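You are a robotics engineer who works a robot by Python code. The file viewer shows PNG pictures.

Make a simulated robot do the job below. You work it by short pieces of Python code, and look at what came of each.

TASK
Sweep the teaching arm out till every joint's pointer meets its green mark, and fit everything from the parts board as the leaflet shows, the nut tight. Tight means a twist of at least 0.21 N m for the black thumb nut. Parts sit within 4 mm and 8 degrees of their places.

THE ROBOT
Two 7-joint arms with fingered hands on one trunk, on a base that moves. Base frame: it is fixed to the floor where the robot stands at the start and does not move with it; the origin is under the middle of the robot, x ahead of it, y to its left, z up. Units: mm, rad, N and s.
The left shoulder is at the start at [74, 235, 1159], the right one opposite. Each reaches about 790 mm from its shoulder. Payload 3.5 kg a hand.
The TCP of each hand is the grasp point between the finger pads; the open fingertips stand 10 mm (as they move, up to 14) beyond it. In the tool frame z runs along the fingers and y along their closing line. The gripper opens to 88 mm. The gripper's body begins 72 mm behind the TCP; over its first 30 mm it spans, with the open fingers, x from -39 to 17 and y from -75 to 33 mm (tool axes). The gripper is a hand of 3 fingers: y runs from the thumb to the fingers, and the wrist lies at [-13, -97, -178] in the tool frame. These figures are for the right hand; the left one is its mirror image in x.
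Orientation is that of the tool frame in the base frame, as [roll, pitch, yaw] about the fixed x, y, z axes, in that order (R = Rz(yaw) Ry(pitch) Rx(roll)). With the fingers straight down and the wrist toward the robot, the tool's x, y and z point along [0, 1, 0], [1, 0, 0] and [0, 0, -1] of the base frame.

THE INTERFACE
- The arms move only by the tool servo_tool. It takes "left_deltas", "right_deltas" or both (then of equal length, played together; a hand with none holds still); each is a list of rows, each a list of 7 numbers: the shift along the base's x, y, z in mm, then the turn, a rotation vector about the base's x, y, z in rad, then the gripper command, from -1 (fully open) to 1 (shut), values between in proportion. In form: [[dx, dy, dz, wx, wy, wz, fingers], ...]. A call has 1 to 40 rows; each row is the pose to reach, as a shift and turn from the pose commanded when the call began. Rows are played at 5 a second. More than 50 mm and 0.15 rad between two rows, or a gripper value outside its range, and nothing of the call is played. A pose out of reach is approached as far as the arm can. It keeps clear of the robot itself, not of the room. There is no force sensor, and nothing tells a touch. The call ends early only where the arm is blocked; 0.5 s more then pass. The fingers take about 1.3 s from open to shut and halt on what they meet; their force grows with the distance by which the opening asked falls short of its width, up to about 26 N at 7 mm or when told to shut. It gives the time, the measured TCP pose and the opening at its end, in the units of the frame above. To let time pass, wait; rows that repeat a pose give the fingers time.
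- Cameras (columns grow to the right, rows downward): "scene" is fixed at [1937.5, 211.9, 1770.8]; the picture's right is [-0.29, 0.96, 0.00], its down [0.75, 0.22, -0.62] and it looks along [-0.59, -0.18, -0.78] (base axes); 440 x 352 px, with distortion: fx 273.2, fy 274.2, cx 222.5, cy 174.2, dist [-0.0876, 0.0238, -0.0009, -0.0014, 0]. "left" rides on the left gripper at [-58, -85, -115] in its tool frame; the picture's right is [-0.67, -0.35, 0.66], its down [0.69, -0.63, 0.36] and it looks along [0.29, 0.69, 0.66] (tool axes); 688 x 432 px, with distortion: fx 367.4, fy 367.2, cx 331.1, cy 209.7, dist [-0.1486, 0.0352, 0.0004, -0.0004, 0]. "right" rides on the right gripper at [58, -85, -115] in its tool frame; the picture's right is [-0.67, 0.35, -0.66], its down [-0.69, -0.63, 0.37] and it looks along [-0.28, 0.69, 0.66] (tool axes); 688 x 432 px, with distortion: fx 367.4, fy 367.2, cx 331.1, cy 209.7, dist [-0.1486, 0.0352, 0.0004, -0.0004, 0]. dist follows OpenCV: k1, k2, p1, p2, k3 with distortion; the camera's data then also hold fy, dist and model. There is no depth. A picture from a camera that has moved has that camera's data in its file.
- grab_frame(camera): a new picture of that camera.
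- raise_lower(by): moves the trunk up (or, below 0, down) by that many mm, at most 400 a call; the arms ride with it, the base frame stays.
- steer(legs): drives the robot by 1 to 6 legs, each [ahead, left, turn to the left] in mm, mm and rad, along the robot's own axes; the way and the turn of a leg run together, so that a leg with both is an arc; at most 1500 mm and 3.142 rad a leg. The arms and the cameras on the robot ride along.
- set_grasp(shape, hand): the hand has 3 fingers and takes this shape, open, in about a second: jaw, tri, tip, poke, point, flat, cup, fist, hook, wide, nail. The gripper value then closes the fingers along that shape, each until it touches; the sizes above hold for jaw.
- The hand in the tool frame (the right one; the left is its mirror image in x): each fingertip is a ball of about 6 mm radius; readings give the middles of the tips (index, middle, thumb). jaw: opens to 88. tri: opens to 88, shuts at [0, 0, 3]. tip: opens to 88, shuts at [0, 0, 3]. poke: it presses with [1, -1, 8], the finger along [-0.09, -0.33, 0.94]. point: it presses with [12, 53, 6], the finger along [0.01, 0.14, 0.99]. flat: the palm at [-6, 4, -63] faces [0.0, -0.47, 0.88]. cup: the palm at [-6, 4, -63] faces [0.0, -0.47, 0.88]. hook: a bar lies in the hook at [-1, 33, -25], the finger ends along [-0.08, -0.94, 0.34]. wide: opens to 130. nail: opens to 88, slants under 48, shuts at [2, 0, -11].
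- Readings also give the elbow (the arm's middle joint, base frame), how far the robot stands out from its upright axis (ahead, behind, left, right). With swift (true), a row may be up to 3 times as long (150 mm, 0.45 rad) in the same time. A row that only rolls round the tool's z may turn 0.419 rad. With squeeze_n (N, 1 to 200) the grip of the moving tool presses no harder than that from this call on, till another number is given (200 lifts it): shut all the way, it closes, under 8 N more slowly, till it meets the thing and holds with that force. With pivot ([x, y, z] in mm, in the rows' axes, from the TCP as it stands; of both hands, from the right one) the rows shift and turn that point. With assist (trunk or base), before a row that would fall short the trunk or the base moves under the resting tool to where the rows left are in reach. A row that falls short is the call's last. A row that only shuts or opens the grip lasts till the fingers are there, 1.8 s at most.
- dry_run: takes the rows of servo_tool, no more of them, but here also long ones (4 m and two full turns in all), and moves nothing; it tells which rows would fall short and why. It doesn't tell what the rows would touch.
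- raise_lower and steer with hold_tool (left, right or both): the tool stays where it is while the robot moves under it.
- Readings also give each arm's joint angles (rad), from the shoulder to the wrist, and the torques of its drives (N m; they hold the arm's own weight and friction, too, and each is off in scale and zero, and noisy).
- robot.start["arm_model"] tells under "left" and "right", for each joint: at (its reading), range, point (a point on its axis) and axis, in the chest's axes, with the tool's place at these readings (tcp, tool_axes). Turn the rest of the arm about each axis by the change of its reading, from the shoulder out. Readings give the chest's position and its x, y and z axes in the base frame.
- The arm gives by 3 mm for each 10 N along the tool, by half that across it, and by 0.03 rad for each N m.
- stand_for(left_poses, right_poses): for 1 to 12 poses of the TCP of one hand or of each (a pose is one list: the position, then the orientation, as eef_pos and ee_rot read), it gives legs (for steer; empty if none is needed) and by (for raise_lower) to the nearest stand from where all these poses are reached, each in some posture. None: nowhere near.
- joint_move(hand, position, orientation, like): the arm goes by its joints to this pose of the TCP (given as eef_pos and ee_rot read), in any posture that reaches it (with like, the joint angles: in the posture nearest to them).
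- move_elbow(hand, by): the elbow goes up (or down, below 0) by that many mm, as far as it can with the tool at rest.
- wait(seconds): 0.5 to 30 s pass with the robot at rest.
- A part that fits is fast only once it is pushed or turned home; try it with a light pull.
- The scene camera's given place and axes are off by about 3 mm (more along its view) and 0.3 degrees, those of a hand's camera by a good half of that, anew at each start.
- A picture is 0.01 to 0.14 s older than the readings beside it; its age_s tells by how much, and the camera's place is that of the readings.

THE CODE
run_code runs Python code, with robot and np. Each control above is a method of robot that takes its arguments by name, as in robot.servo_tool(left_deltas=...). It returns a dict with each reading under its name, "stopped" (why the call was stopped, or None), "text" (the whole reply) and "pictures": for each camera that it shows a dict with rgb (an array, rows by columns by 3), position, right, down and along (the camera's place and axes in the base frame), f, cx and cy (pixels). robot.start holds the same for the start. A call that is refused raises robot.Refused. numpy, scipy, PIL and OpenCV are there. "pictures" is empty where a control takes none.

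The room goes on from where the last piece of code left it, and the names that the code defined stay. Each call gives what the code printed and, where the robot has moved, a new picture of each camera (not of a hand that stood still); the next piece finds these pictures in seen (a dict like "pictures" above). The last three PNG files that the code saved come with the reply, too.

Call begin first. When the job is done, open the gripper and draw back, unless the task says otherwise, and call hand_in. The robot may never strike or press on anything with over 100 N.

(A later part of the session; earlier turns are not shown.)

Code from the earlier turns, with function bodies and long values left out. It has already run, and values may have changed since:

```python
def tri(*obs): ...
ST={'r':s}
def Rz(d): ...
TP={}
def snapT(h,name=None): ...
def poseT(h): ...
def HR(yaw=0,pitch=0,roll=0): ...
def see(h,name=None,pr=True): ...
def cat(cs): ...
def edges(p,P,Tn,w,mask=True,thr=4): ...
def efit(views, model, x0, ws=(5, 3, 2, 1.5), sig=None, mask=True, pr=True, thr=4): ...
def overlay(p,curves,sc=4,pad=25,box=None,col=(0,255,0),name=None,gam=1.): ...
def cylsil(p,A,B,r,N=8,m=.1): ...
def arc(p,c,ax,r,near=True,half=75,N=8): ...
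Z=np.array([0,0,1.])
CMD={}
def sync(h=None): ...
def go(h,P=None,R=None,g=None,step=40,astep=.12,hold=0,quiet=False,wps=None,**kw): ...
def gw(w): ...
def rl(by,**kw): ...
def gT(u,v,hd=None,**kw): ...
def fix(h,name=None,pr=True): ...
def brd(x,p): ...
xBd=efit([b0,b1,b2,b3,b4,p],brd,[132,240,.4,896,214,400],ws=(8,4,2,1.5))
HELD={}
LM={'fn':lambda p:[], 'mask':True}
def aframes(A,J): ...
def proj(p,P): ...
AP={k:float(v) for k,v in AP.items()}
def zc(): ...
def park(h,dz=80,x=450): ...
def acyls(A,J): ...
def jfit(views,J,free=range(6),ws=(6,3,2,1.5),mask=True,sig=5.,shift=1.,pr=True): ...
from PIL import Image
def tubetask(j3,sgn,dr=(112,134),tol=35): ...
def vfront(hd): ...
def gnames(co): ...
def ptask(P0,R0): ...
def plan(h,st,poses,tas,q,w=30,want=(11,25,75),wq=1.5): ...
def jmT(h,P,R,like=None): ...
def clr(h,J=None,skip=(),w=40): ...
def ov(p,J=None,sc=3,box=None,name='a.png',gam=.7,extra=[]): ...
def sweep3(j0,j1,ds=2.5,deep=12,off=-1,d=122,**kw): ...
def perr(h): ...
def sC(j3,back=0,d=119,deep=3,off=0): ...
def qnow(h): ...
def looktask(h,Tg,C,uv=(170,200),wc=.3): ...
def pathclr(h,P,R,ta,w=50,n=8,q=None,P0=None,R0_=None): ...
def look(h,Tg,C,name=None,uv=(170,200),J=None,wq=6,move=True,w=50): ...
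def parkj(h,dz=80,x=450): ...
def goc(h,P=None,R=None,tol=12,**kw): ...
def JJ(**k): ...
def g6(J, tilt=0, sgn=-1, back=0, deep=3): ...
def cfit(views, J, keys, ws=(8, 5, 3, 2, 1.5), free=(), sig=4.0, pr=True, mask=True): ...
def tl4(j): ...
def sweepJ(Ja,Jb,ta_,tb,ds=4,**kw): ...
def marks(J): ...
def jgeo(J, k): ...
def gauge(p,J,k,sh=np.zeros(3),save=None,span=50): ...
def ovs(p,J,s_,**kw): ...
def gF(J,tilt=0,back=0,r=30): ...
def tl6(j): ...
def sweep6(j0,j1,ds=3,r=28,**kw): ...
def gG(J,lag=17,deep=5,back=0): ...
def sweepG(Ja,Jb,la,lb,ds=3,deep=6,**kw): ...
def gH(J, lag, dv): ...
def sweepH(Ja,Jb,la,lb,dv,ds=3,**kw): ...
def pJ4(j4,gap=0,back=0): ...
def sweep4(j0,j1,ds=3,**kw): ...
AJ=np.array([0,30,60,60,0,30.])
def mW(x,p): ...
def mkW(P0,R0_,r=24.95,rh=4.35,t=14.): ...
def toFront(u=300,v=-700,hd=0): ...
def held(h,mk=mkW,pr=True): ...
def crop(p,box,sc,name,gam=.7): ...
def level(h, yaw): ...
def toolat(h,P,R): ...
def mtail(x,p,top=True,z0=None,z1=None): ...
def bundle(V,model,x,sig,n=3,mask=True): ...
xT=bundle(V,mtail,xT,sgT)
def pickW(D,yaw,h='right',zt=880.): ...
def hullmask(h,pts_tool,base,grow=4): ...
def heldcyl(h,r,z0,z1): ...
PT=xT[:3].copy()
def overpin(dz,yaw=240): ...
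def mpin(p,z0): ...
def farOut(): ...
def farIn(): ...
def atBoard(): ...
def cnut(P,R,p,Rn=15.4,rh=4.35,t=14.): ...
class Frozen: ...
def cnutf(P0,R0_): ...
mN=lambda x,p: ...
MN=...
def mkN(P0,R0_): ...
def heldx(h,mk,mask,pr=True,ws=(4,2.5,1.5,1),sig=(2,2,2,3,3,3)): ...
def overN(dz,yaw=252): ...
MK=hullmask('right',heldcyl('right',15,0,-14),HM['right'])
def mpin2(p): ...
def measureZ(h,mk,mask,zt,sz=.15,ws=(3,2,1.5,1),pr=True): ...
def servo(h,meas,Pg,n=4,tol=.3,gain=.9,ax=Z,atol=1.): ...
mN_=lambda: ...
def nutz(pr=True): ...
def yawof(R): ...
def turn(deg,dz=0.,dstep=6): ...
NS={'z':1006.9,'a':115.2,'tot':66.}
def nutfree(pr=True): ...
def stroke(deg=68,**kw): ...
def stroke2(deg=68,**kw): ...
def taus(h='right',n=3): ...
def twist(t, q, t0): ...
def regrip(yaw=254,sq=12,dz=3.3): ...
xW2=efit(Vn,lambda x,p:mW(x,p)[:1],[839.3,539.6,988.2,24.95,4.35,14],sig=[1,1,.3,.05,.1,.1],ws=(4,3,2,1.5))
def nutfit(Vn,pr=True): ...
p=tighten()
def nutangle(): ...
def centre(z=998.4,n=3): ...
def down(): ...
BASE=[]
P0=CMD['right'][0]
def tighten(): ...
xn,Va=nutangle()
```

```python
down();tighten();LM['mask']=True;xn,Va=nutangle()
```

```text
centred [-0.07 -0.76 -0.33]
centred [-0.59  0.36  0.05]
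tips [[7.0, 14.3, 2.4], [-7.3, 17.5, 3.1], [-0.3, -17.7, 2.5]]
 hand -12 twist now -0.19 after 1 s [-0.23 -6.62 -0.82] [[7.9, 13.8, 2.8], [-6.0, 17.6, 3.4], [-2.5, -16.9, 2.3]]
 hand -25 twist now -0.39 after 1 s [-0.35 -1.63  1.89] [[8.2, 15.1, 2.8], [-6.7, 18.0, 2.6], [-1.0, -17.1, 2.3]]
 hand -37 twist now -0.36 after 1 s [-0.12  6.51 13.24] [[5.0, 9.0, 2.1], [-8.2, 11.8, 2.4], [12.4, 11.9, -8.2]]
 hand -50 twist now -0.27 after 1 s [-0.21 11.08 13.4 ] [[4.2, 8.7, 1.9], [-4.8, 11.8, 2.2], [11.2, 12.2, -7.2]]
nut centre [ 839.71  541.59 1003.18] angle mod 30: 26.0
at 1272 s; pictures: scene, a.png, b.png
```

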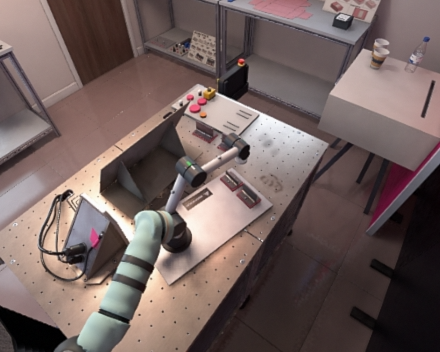

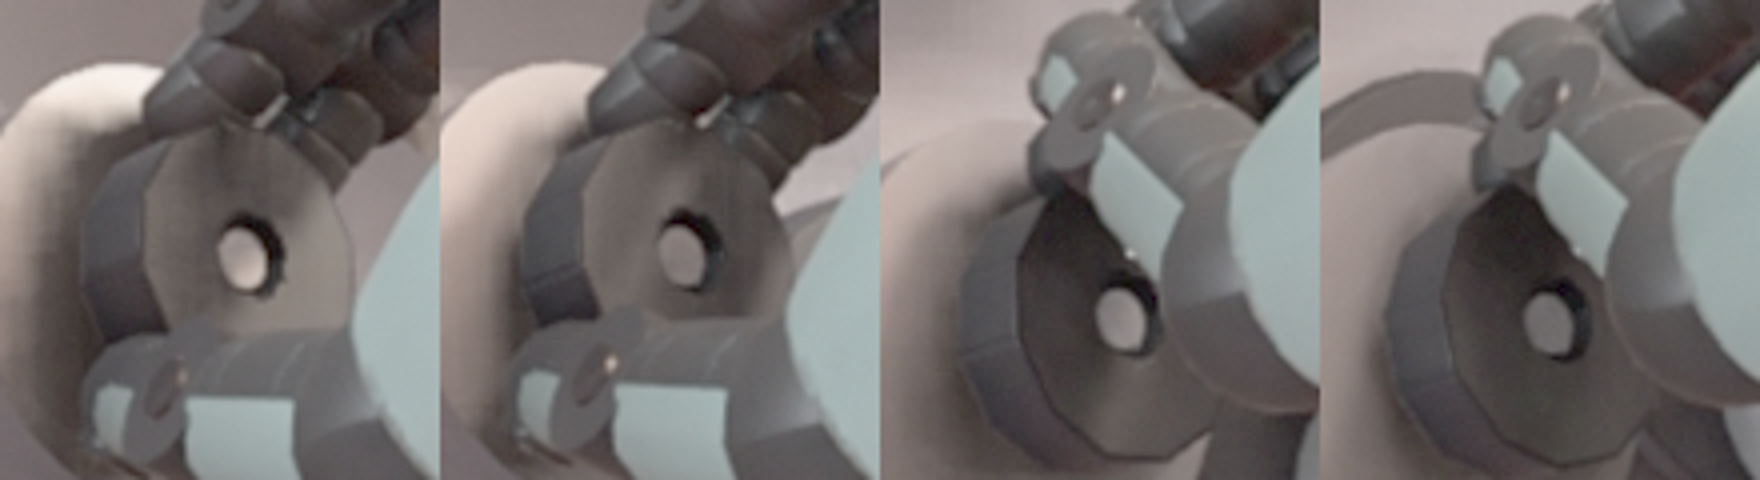

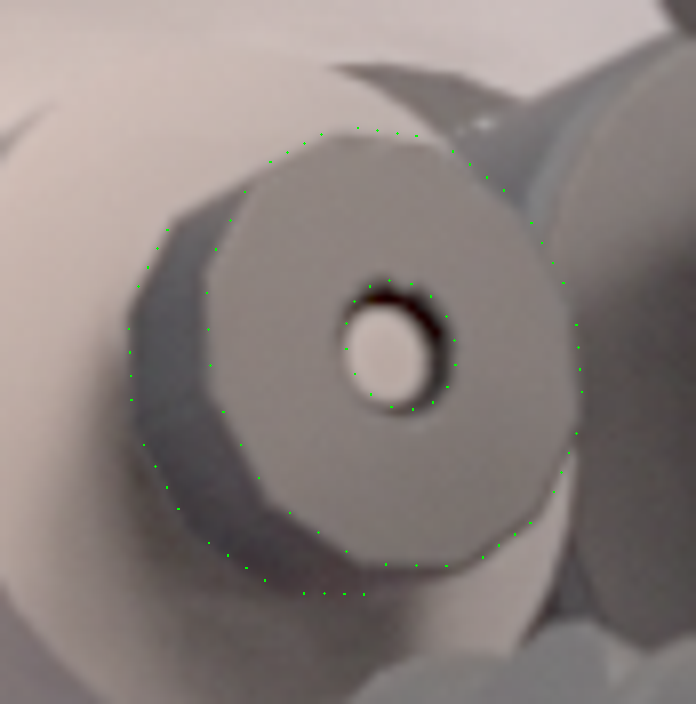

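```python
LM['fn']=lambda p:[];LM['mask']=True
def nutangle():
    P0,R0_=CMD['right'];LM['fn']=lambda p:[];LM['mask']=True
    go('right',g=gw(35),quiet=True,hold=3)
    go('right',P0+[0,0,22],step=8,quiet=True);goc('right',np.r_[PT[:2],1042]+[12,8,0],HR(215),g=gw(40),quiet=True);Va=[fix('right',pr=False)]
    goc('right',np.r_[PT[:2],1035],HR(250),quiet=True);Va.append(fix('right',pr=False))
    for i in range(2):
        x,m_=nutfit(Va,False);PT[:2]=x[:2]
    print('nut centre',x[:3],'angle mod 30: %.1f'%(x[3]%30));NS['a']=x[3]
    overlay(Va[0],m_(x,Va[0]),8,name='b.png',gam=.5,pad=15)
    xW2[:]=efit(Va,lambda x,p:mW(x,p)[:1],[*(PT[:2]+[.6,-.3]),988.1,24.95,4.35,14],sig=[1,1,.3,.05,.1,.1],ws=(4,3,2,1.5),pr=False)
    LM['fn']=lambda p:mW(xW2,p)[:1];LM['mask']=MK;return x,Va
xn,Va=nutangle()
down();go('right',g=1,squeeze_n=26,quiet=True);print(ST['r']['right_fingertips'])
for i in range(2):
    HELD['right']=(np.array([0,0,-3.]),np.eye(3));r=turn(-12,0,dstep=4);t1=np.array(r['right_joint torques']);t,s=taus(n=1);q=qnow('right')
    print('twist now %.2f'%twist(t1,q,BASE[i])[0][0],'after',twist(t,q,BASE[i])[0],ST['r']['right_fingertips'])
xn,Va=nutangle()
```

```text
nut centre [ 839.38  541.78 1001.61] angle mod 30: 26.2
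centred [-0.01  0.2   0.04]
[[8.5, 15.9, 2.4], [-6.4, 15.5, 2.7], [-1.5, -16.6, 1.7]]
twist now -0.11 after [-0.15  1.3  -2.31] [[9.4, 14.1, 3.1], [-7.3, 16.1, 2.4], [-5.4, -16.7, 2.4]]
twist now -0.44 after [-0.39 -8.58 -0.41] [[7.1, 11.7, 2.2], [-9.7, 16.4, 2.9], [1.6, -16.9, 1.9]]
nut centre [ 839.02  541.28 1001.3 ] angle mod 30: 26.1
at 1290 s; pictures: scene, b.png
```

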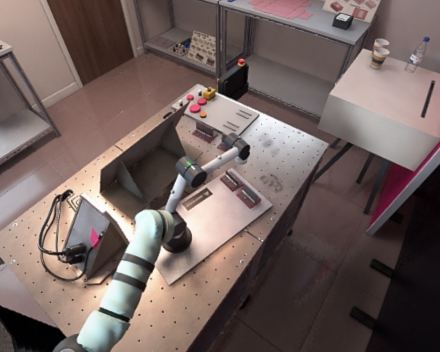

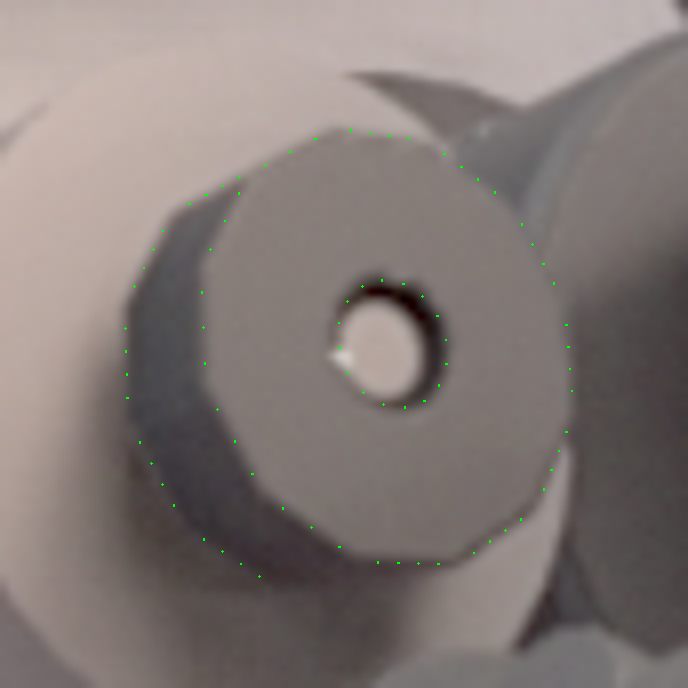

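```python
import time,inspect
LM['fn']=lambda p:[];LM['mask']=True
goc('right',CMD['right'][0]+[0,0,80]);print(CMD['right'][0])
```

```text
r t 1290.6 [ 840.72  544.3  1115.  ] err [1.01 2.56 0.49] [ 0.  -0.1 -0.2] w 38.2 q [ 1.65  0.92 -1.13  0.86  2.58 -1.67 -0.4 ]
[ 839.71  541.74 1114.51]
at 1291 s; pictures: scene, right
```

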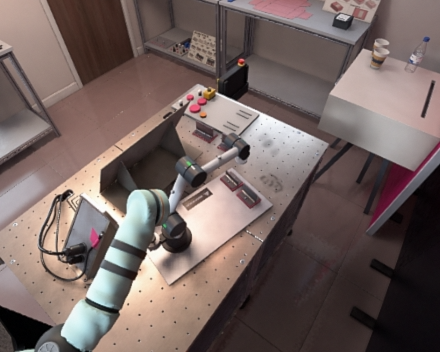

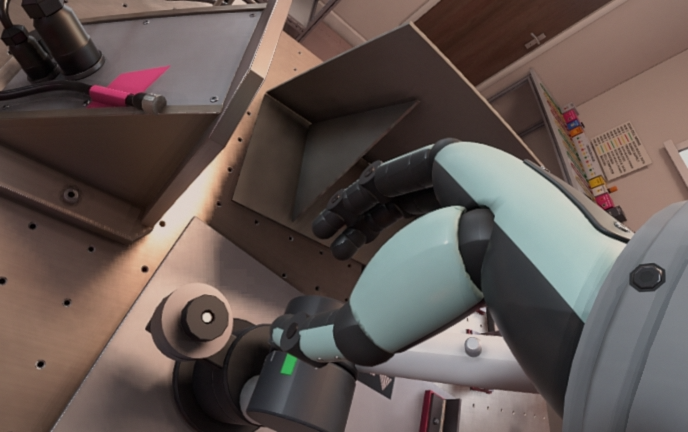

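```python
p=see('right','ua0')
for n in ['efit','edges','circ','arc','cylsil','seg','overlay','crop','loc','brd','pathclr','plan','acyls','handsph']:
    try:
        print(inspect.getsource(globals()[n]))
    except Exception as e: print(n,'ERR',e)
print(AP)
crop(p,(410,300,540,400),7,'a.png')
```

```text
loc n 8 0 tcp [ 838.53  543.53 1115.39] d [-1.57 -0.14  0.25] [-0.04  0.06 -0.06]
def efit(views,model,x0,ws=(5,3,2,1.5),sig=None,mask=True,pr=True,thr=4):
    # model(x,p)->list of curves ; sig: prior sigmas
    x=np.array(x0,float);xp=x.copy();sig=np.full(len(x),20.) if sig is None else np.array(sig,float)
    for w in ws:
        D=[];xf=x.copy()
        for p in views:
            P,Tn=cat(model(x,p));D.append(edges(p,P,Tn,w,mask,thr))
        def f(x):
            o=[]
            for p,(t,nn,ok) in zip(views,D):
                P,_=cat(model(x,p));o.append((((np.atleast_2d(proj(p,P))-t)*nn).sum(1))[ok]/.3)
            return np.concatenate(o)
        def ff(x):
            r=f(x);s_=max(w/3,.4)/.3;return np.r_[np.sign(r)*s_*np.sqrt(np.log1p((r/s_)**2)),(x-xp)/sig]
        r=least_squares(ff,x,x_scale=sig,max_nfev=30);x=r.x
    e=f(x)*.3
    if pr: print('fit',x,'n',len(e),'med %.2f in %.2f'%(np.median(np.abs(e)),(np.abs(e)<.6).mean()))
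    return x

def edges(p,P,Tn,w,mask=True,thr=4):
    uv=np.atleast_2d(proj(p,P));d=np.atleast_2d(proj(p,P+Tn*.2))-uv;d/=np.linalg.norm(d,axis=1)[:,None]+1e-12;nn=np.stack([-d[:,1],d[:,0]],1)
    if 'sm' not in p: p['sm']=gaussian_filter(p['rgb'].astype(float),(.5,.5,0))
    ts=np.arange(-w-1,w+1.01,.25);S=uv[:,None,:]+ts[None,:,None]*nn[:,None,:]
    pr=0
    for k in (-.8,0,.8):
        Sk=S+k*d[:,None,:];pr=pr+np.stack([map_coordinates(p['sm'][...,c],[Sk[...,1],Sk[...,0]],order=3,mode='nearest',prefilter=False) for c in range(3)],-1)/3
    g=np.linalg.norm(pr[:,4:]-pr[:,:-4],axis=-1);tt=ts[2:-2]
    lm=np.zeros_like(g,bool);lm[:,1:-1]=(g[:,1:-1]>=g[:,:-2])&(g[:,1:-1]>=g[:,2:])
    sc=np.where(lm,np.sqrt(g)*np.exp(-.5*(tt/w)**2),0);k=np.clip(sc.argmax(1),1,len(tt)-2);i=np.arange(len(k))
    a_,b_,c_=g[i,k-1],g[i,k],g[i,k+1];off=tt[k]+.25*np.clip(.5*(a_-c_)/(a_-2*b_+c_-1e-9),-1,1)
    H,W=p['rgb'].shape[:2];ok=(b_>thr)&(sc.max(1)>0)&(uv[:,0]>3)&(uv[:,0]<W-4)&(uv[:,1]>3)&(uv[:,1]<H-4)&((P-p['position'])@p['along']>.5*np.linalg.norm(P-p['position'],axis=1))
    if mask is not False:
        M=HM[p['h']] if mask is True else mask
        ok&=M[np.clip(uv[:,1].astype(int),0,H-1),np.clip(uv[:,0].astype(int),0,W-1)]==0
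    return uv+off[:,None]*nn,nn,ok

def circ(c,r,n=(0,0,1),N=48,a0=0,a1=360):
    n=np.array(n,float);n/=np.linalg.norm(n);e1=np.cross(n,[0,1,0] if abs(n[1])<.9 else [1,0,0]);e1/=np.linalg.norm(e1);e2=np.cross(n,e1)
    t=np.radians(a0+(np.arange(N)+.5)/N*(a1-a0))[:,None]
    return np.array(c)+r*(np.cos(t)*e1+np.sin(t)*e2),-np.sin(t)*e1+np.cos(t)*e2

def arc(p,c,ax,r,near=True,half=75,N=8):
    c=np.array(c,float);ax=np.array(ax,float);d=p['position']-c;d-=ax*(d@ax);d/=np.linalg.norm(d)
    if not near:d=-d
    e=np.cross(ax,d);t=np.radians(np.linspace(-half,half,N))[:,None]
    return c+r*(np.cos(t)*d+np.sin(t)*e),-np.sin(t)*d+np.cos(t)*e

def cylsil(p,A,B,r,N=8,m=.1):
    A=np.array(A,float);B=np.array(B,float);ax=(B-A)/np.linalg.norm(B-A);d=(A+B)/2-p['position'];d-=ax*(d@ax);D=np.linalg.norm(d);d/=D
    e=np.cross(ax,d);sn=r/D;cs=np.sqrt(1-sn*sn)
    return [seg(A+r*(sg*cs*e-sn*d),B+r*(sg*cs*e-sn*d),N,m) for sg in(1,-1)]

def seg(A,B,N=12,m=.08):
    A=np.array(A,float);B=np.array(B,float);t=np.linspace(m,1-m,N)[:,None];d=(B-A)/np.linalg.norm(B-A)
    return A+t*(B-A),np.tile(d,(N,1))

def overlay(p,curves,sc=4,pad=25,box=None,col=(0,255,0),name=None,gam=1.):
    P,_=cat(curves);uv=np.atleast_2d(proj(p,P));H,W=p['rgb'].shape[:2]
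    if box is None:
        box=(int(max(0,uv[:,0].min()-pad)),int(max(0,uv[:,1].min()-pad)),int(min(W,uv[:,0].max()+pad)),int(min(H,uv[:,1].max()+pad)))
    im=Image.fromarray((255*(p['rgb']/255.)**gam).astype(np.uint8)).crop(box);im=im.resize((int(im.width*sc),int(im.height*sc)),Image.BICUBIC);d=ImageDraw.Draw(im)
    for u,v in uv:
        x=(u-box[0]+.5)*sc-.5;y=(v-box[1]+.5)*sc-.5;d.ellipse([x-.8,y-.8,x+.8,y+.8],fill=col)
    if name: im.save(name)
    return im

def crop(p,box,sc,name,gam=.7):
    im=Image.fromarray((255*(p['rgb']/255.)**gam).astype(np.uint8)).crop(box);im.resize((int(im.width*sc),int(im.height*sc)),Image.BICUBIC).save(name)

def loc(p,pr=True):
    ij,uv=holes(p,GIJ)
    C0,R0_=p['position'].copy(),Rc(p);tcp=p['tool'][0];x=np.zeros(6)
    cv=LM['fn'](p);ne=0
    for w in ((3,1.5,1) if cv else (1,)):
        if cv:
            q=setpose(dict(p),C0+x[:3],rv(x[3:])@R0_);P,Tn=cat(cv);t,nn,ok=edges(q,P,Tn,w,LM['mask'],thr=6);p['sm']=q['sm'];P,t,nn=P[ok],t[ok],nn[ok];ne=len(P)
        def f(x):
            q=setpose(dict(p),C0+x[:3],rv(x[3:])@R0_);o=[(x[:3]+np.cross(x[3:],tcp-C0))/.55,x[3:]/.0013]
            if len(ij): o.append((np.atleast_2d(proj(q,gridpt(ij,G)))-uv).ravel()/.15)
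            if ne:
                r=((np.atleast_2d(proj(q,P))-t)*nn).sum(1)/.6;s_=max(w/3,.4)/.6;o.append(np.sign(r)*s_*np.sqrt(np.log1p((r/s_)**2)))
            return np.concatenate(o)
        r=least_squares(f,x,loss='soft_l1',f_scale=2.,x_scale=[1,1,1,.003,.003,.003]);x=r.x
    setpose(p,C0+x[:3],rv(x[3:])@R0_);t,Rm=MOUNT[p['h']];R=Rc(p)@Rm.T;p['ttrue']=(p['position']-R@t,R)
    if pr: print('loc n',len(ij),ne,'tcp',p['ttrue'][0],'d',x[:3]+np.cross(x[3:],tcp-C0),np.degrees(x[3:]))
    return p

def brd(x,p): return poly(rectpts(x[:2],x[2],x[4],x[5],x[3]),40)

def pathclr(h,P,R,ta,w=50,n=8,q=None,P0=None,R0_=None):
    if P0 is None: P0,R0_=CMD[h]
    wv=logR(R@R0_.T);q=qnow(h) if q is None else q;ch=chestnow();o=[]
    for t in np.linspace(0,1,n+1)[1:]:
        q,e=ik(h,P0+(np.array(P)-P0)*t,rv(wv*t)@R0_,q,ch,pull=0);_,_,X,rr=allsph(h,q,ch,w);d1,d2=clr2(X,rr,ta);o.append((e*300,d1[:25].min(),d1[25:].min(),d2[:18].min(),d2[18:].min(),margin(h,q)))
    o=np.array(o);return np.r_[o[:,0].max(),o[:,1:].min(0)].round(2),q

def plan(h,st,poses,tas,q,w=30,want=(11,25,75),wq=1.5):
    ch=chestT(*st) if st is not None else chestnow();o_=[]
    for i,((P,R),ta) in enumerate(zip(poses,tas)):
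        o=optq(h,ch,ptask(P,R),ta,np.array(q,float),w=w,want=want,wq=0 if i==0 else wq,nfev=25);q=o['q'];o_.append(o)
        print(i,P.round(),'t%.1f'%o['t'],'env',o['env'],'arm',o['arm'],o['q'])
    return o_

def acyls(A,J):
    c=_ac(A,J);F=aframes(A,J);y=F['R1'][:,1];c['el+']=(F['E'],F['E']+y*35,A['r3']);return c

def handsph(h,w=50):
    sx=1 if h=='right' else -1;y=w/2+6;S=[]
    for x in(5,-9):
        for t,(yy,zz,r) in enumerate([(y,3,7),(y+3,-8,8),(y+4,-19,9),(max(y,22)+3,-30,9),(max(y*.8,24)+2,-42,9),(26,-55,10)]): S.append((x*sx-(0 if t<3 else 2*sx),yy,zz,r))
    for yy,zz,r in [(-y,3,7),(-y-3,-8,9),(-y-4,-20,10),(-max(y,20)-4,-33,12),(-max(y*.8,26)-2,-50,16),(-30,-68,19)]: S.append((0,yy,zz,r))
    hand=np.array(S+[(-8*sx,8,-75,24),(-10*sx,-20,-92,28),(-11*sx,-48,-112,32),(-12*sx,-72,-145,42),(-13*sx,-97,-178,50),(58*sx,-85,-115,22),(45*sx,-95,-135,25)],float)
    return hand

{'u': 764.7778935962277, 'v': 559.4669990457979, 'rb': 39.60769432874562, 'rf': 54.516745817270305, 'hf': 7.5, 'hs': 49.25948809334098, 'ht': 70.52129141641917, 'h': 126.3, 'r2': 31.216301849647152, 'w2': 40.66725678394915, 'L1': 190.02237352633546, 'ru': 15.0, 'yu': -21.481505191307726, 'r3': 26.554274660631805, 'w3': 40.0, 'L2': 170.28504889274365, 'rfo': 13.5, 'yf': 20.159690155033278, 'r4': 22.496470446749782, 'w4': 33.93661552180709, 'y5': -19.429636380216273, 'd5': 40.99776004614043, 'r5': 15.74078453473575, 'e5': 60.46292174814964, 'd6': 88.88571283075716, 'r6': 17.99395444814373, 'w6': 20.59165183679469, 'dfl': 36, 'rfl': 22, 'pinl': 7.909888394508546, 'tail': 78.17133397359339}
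at 1291 s; pictures: a.png
```

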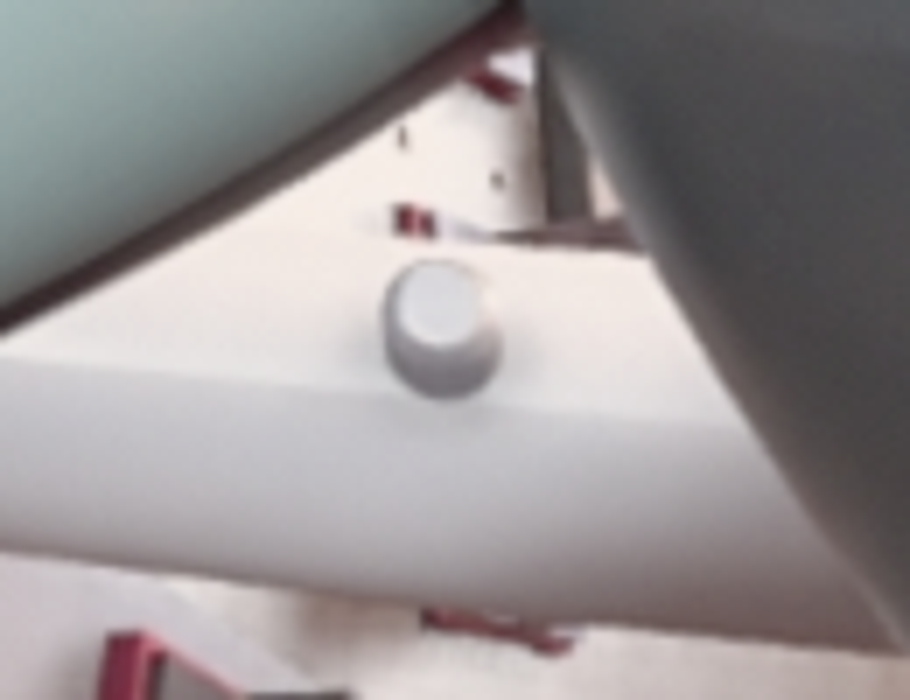

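```python
PIN=np.array([839.,541,1002])
goc('right',PIN+[70,40,200],HR(215));p=see('right','ua1')
F=aframes(AP,AJ);print(F['S'],F['R1'])
C,ax,e1,r=jgeo(AJ,2);print(C,ax,e1,r)
```

```text
r t 1292.2 [ 911.98  580.44 1201.5 ] err [ 2.98 -0.56 -0.5 ] [ 0.1  0.4 -0.2] w 38.2 q [ 1.81  1.35 -1.23  1.51  2.29 -1.44  0.41]
loc n 5 0 tcp [ 910.82  580.54 1203.55] d [-1.89  0.46  0.27] [0.05 0.14 0.02]
[ 764.78  559.47 1018.3 ] [[ 0.97  0.24  0.  ]
 [-0.24  0.97 -0.  ]
 [-0.    0.    1.  ]]
[ 764.78  559.47 1018.3 ] [-0.24 -0.97 -0.  ] [ 0.84 -0.2   0.5 ] 31.216301849647152
at 1292 s; pictures: scene, right
```

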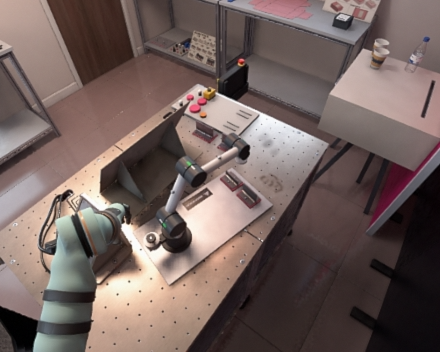

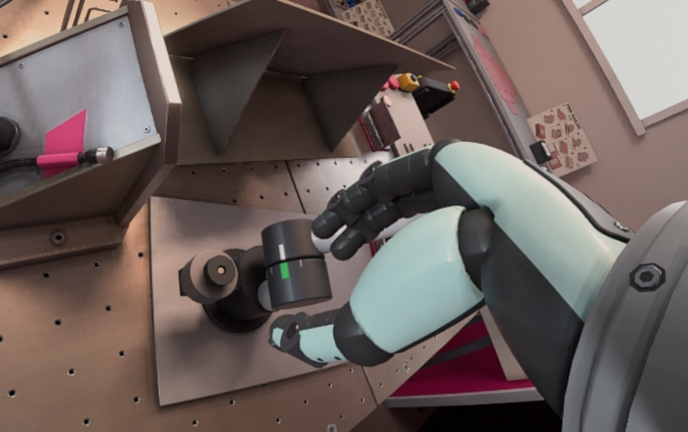

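```python
J,sh=cfit([p],AJ,[k for k in acyls(AP,AJ) if k.startswith('sh')]);print(list(acyls(AP,AJ)))
gauge(p,AJ,2,sh,'a.png');crop(p,(240,200,350,330),7,'b.png')
```

```text
J [ 0. 30. 60. 60.  0. 30.] shift [1.42 0.97 1.96] n 90 in 0.71
['flange0', 'base', 'tur', 'sh+', 'sh-', 'shpin', 'upper', 'el+', 'el-', 'elpin', 'fore', 'wr+', 'wr-', 'wrpin', 'r5a', 'r5b', 'w6+', 'w6-', 'fl', 'tailpin']
J2 green 0.0 (w 13.5, 80) pointer 0.7 (w 9.0, 133) -> off 0.7 about axis view ang 21
at 1292 s; pictures: a.png, b.png
```

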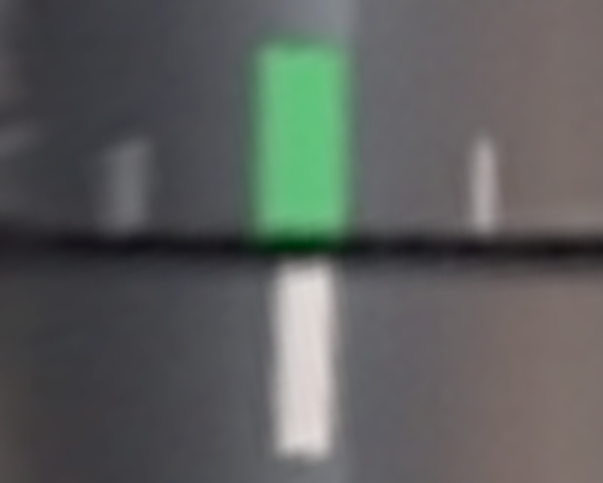

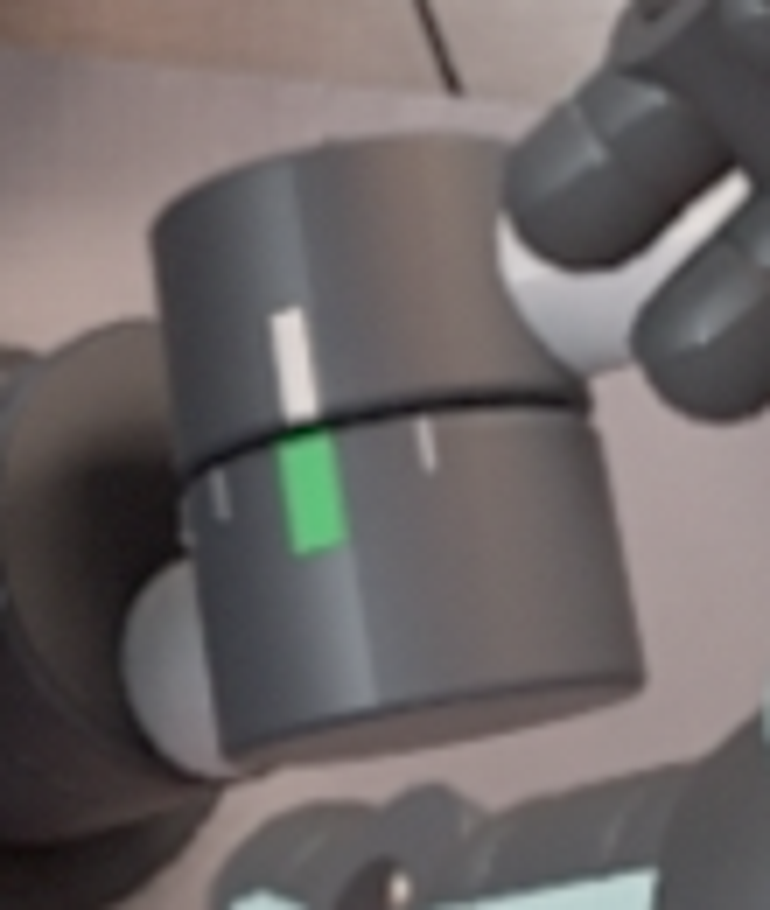

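```python
goc('right',CMD['right'][0]+[60,0,60],HR(200));rl(1320-zc());sync();park('right');park('left');farOut()
print(poseT('right')[0],poseT('left')[0],zc())
```

```text
r t 1293.2 [ 968.91  582.08 1260.9 ] err [-0.09  1.08 -1.1 ] [ 0.3  0.3 -0.3] w 38.2 q [ 2.02  1.48 -1.28  1.71  2.28 -1.61  0.89]
chest [1494.42  323.87 1321.8 ] 0.7 [-397.0, 58.0] [556.0, 262.0, 530.0, 521.0] None [1024.52   82.41 1401.1 ] [ 970.41  580.93 1408.9 ]
r t 1296.6 [1022.66  563.1  1402.9 ] err [2.18 0.   1.1 ] [0.1 0.1 0.1] w 38.2 q [ 1.87  1.41 -1.18  1.87  2.17 -1.82  1.49]
l t 1297.1 [1020.87   84.46 1402.3 ] err [0.78 1.36 0.6 ] [-0.3 -0.2 -0. ] w 67.3 q [ 1.85  1.4  -1.15  1.87  2.17 -1.85  1.5 ]
base [2222.6, -584.3, 2.786] None t 1298.8
  T [1550.58  289.03] 180.1
base [2004.2, -1209.4, 2.805] None t 1302.7
  T [1564.92 -372.97] 181.2
[1113.38 -140.7  1403.3 ] [1121.14 -620.03 1403.2 ] 1322.8
at 1303 s; pictures: scene, right, left
```

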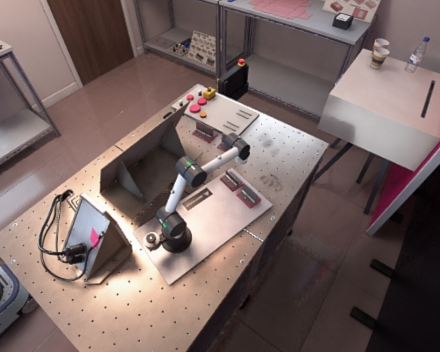

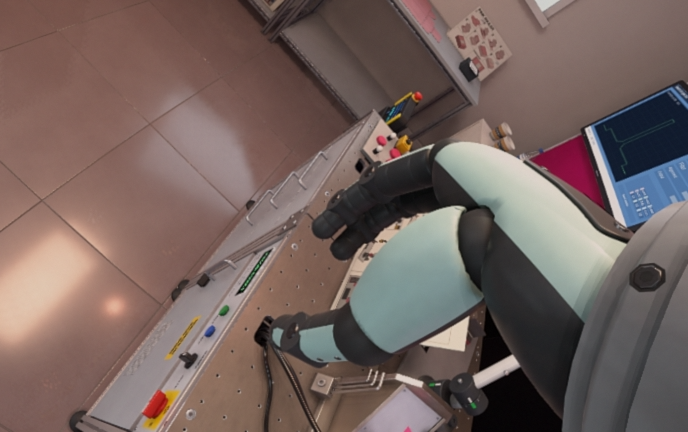

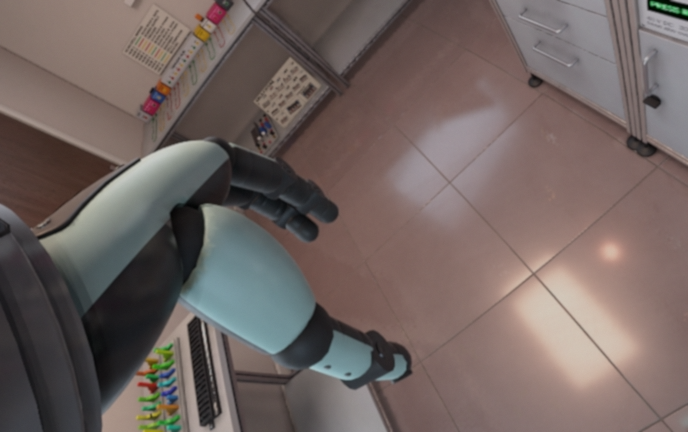

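```python
gT(700,-400,180);atBoard()
print([k for k in TP]); 
import glob,os
print(sorted(glob.glob('*.png')))
```

```text
base [1193.6, -946.8, 2.804] None t 1308.4
  T [ 713.69 -410.88] 181.2
base [583.0, -709.4, 1.467] None t 1315.4
  T [  58.62 -402.35] 104.6
base [594.3, -653.4, 1.474] None t 1317.3
  T [  49.59 -345.94] 105.0
chest [  54.1 -356.  1236.7] 3.3 [-313.0, 142.0] [510.0, 264.0, 532.0, 533.0] None [-296.09   26.38 1319.8 ] [ 167.01  146.68 1322.  ]
['cl0', 'cl1', 'cl2', 'cl3', 'cl4', 'cl5', 'cl6', 'cr0', 'cr1', 'cr2', 'cr3', 'cr4', 'cr5', 'cr6', 'b0', 'b1', 'b2', 'b3', 'b4', 'p0', 'p1', 'p2', 'p3', 'g1', 'g2', 'g3', 't0', 't1', 't2', 'o_r4', 'o_r5', 'o_r6', 'o_r7', 'o_l11', 'e0', 'e1', 'j1', 'j2', 'k0', 'k1', 'k2', 'k3', 'k4', 'm0', 'm1', 'm2', 'm3', 'm4', 'm5', 'w0', 'w1', 'w2', 'w3', 'f0', 'f1', 'f2', 'f3', 'f4', 'f5', 'tl0', 'tl1', 'tl2', 'tl3', 'tl4', 'tl5', 'w5', 'w6', 'n0', 'n1', 'n2', 'ua0', 'ua1']
['a.png', 'b.png', 'c.png', 'rt.png', 'sc.png']
at 1319 s; pictures: scene, right, left
```

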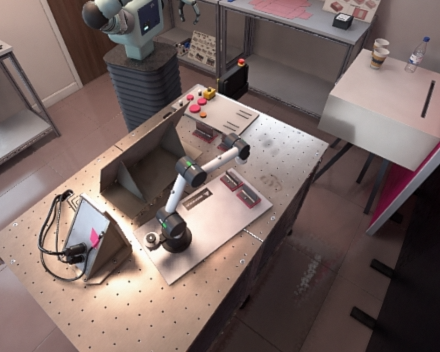

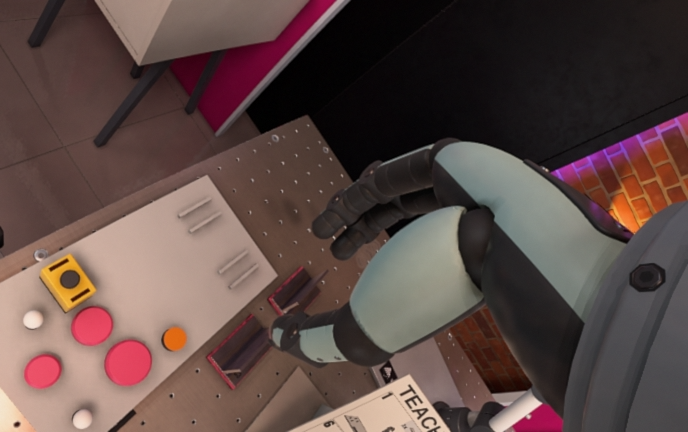

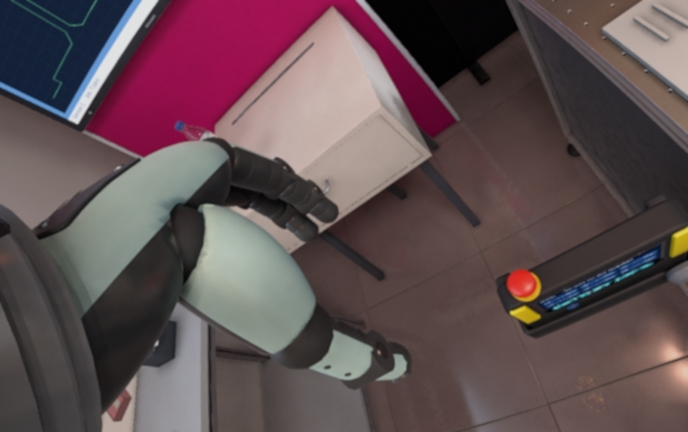

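```python
LM['fn']=lambda p:brd(xBd,p)
p=fix('right','c0')
p=look('right',np.array([140,120,910.]),np.array([140,40,1130.]),'c1',uv=(170,215))
```

```text
loc n 0 124 tcp [ 168.42  148.41 1320.98] d [ 0.01  1.94 -0.18] [ 0.18 -0.01 -0.06]
look [ 179.  134. 1015.] t0.9 (101, 254) (501, 501) path [  0.   101.11 254.14 493.57 498.82   0.31]
r t 1320.9 [ 178.6  135.1 1012.5] err [-0.12  0.99 -2.22] [-0.2  0.  -0.2] w 38.2 q [ 1.29  1.31 -1.32  2.17  1.5  -1.49  1.37]
loc n 6 102 tcp [ 177.17  135.8  1012.86] d [-0.5   0.9   0.22] [ 0.03 -0.12 -0.05]
at 1321 s; pictures: scene, right
```

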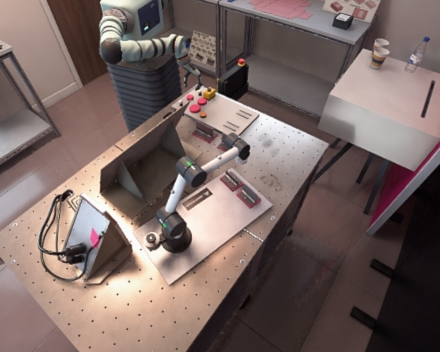

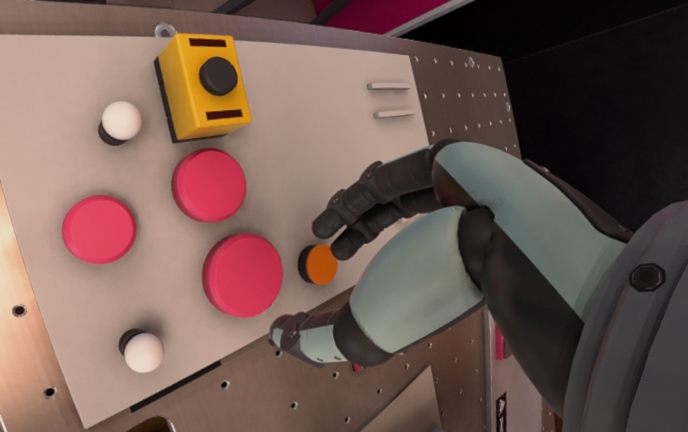

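```python
p=look('right',np.array([140,120,905.]),np.array([140,-60,1010.]),'c2',uv=(170,215))
crop(p,(20,60,340,400),3.2,'a.png')
```

```text
look [113.  95. 987.] t1.0 (67, 185) (592, 488) path [  0.    67.47 184.71 516.61 487.04   0.12]
r t 1323.9 [113.4   95.03 984.5 ] err [ 0.01  0.4  -2.01] [-0.1 -0.4 -0.3] w 38.2 q [ 1.32  0.86 -1.74  2.38  0.92 -2.17  1.22]
loc n 1 107 tcp [111.56  95.2  986.2 ] d [-1.29  1.14  1.81] [ 0.01 -0.03 -0.08]
at 1324 s; pictures: scene, right, a.png
```

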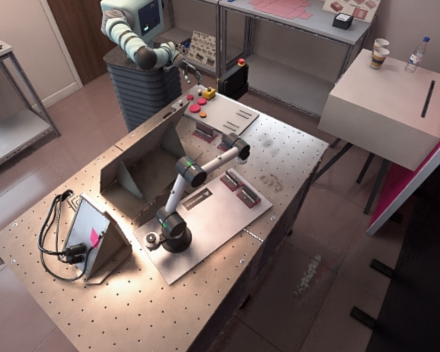

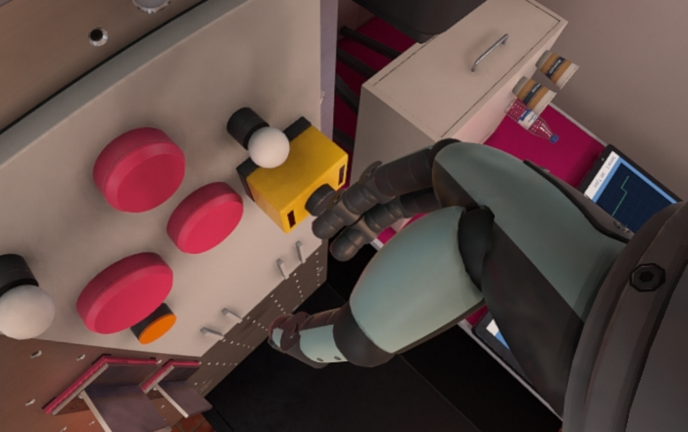

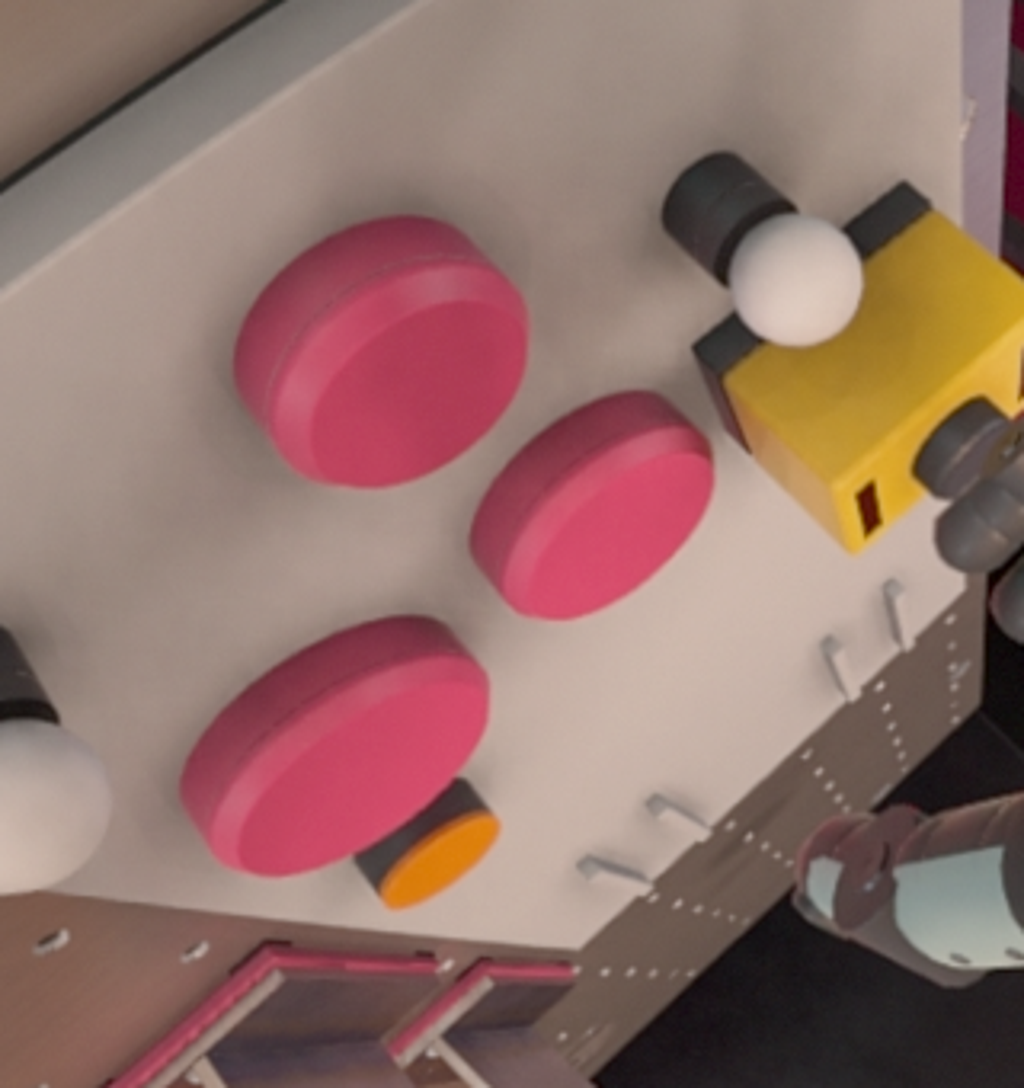

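```python
p=look('right',np.array([140,130,905.]),np.array([290,60,1040.]),'c3',uv=(170,215))
crop(p,(20,60,340,400),3.2,'a.png')
```

```text
look [222. 157. 945.] t2.5 (31, 122) (456, 447) path [  0.    31.01 121.82 456.49 446.7    0.1 ]
r t 1327.8 [221.84 157.36 942.9 ] err [-0.55  0.46 -1.82] [-0.  -0.   0.1] w 38.2 q [ 1.04  1.56 -1.61  1.92  0.56  0.14  1.16]
loc n 1 34 tcp [221.21 159.25 943.03] d [-1.09  1.85  0.26] [ 0.06 -0.06  0.06]
at 1328 s; pictures: scene, right, a.png
```

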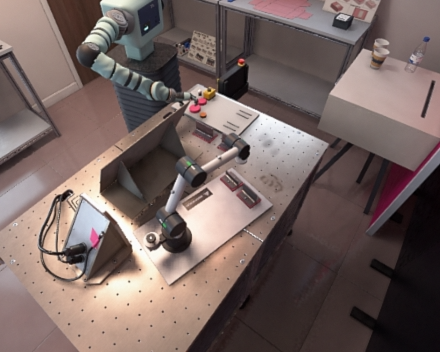

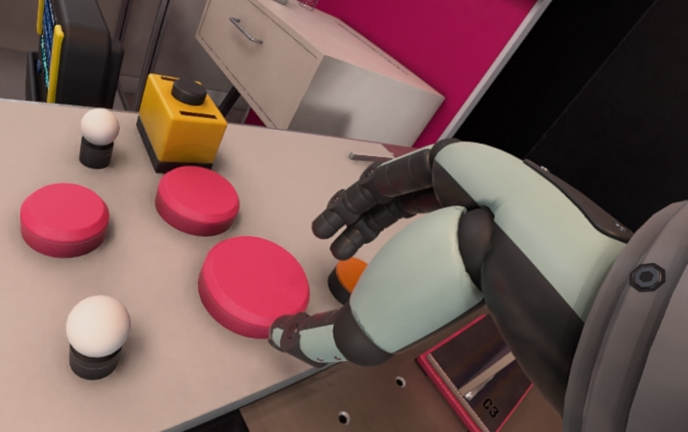

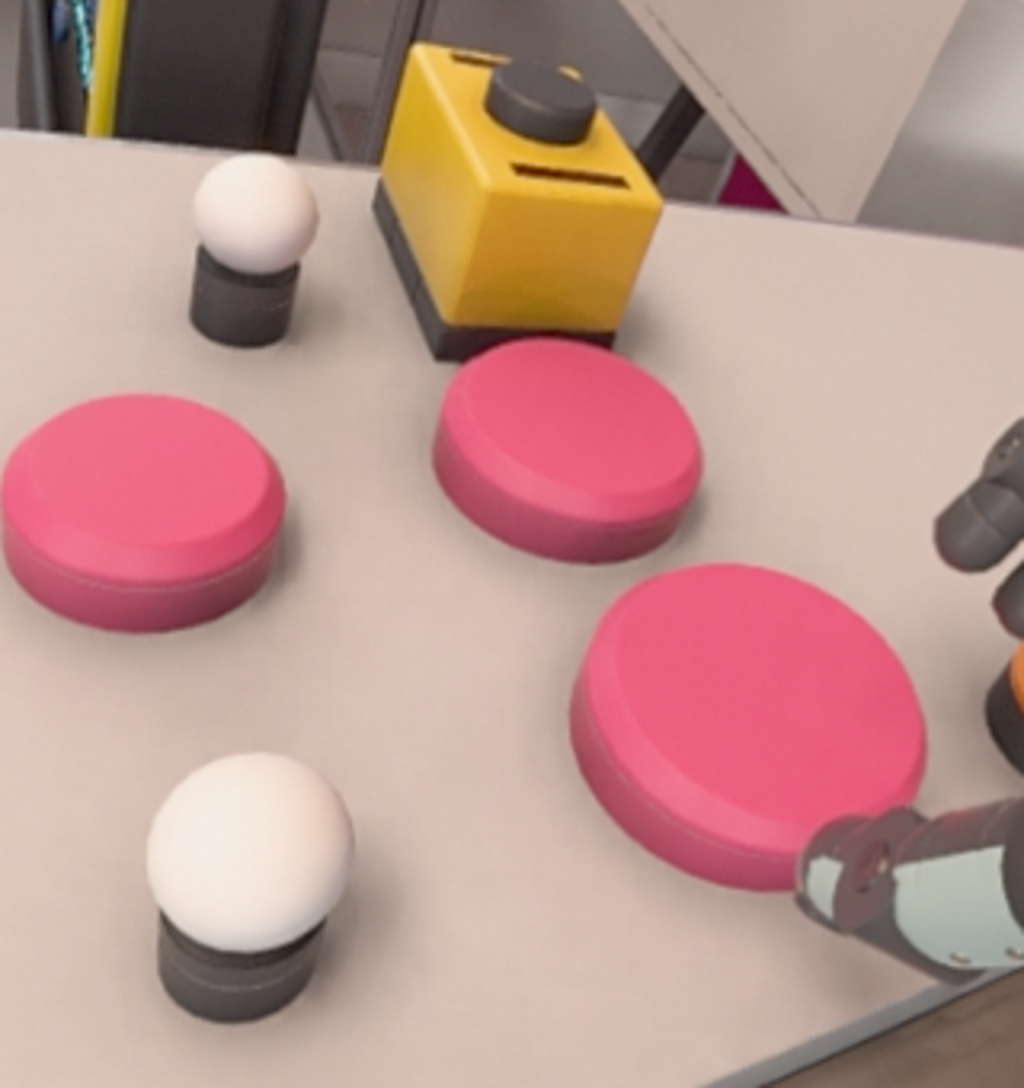

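```python
goc('right',np.array([200,130,1050.]),HR(110))
_th=np.radians(np.arange(0,360,1.5));_cs=np.c_[np.cos(_th),np.sin(_th),0*_th]
def revsil(p,P,R,prof,K=48):
    X=np.vstack([_cs*r+[0,0,z] for r,z in prof])@R.T+P;C=p['position'];w=X.mean(0)-C;w/=np.linalg.norm(w)
    e1=np.cross(w,p['down']);e1/=np.linalg.norm(e1);e2=np.cross(w,e1);d=X-C;xy=np.c_[d@e1,d@e2]/(d@w)[:,None]
    ph=np.arange(K)*2*np.pi/K;i=(xy@np.array([np.cos(ph),np.sin(ph)])).argmax(0)
    Tn=-np.sin(ph)[:,None]*e1+np.cos(ph)[:,None]*e2
    return X[i],Tn
def sphsil(p,c,r,K=32):
    w=c-p['position'];D=np.linalg.norm(w);w/=D
    e1=np.cross(w,p['down']);e1/=np.linalg.norm(e1);e2=np.cross(w,e1);ph=(np.arange(K)*2*np.pi/K)[:,None]
    return c-w*r*r/D+r*np.sqrt(1-(r/D)**2)*(np.cos(ph)*e1+np.sin(ph)*e2),-np.sin(ph)*e1+np.cos(ph)*e2
I3=np.eye(3);ZB=895.3
def capprof(r,h2=11.,h3=14.,b=3.): return [(r,0),(r,h2),(r-b,h3)]
def mcaps(x,p):
    o=[]
    for k in range(3):
        u,v,r=x[3*k:3*k+3];P=np.array([u,v,ZB]);o.append(revsil(p,P,I3,capprof(r,*x[9:12])))
        o.append(arc(p,P+Z*x[10],Z,r-x[11],True,60,10))
    return o
def mballs(x,p):
    o=[]
    for k in range(2):
        P=np.array([x[2*k],x[2*k+1],ZB]);o.append(sphsil(p,P+Z*x[4],x[5]));
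        if abs((P-p['position'])[2])/np.linalg.norm(P-p['position'])<.85: o+=[arc(p,P,Z,x[6],True,70,10)]+cylsil(p,P,P+Z*10,x[6],4)
    return o
V=[TP[k] for k in('c1','c2','c3')]
print(tri((V[0],(99,229)),(V[2],(64,214))),tri((V[0],(122,120)),(V[2],(100,127))),tri((V[0],(143,353)),(V[2],(98,326))))
```

```text
r t 1330.0 [ 198.99  129.38 1051.2 ] err [-1.01 -0.62  1.2 ] [-0.2  0.2  0.1] w 38.6 q [ 1.61  1.59 -1.72  2.34  1.23 -1.06  1.58]
(array([136.55,  79.11, 903.49]), array([0.02, 0.02])) (array([ 81.47, 101.97, 917.72]), array([0.06, 0.06])) (array([207.24,  79.97, 917.9 ]), array([0.45, 0.45]))
at 1330 s; pictures: scene, right
```

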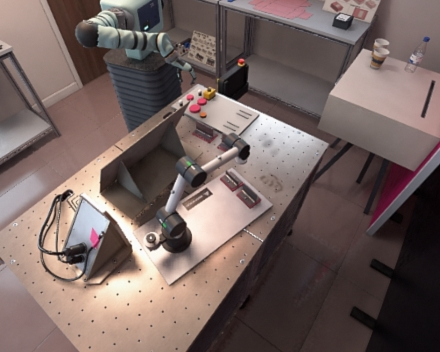

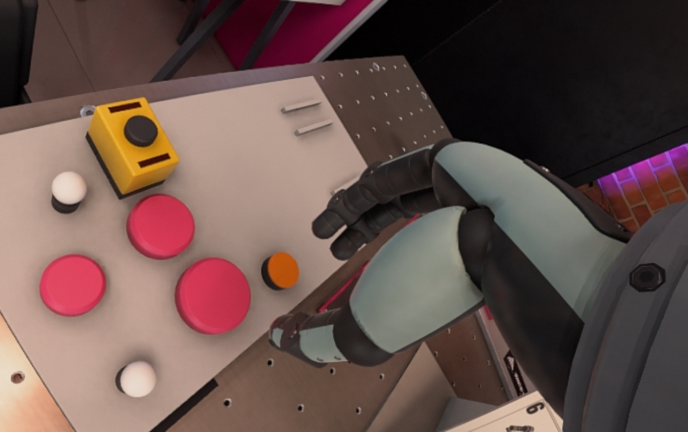

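```python
p=fix('right','c4');V=[TP[k] for k in('c1','c2','c3','c4')]
def mall(x,p): return mcaps(x[:12],p)+mballs(x[12:19],p)
x0=[191.5,159.8,28,126.1,151.7,23.5,136.5,79,20, 10,13,3, 81.5,102,207.2,80,22.5,11,8]
xC=efit(V,mall,x0,ws=(8,5,3),sig=[3]*19)
xC=bundle(V,lambda x,p:mall(x,p)+brd(xBd,p),xC,[2]*19)
LM['fn']=lambda p:brd(xBd,p)
overlay(V[1],mall(xC,V[1]),3.5,box=(0,80,320,360),name='a.png',gam=.7);overlay(V[2],mall(xC,V[2]),3.5,box=(0,90,330,390),name='b.png',gam=.7)
```

```text
loc n 6 109 tcp [ 199.1   129.74 1051.15] d [-1.32  0.25 -0.09] [ 0.02 -0.09 -0.14]
fit [191.43 160.16  28.85 126.12 152.03  24.38 136.94  79.78  18.92  10.25  11.15   0.03  81.86 101.74 207.21  80.33  23.35  10.33   8.85] n 980 med 0.24 in 0.79
fit [191.44 160.19  28.87 126.11 152.06  24.39 136.92  79.79  18.92  10.15  11.04   0.06  81.86 101.8  207.29  80.5   23.32  10.38   8.86] n 1317 med 0.18 in 0.83
fit [191.41 160.2   28.86 126.1  152.07  24.37 136.92  79.79  18.91  10.06  11.03   0.04  81.87 101.76 207.13  80.39  23.41  10.37   8.84] n 1274 med 0.11 in 0.91
fit [191.38 160.17  28.84 126.09 152.05  24.36 136.9   79.78  18.89  10.33  11.07   0.03  81.87 101.75 207.06  80.34  23.46  10.37   8.82] n 1275 med 0.11 in 0.91
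loc n 6 334 tcp [ 177.32  135.96 1012.94] d [0.16 0.16 0.08] [-0.03  0.03 -0.01]
loc n 1 333 tcp [111.44  95.27 985.98] d [-0.12  0.07 -0.22] [ 0.03 -0.05 -0.  ]
loc n 1 263 tcp [221.04 159.   943.34] d [-0.18 -0.25  0.31] [-0.01 -0.04 -0.11]
loc n 6 341 tcp [ 199.06  129.79 1051.17] d [-0.04  0.05  0.02] [-0.01 -0.01 -0.01]
at 1330 s; pictures: a.png, b.png
```

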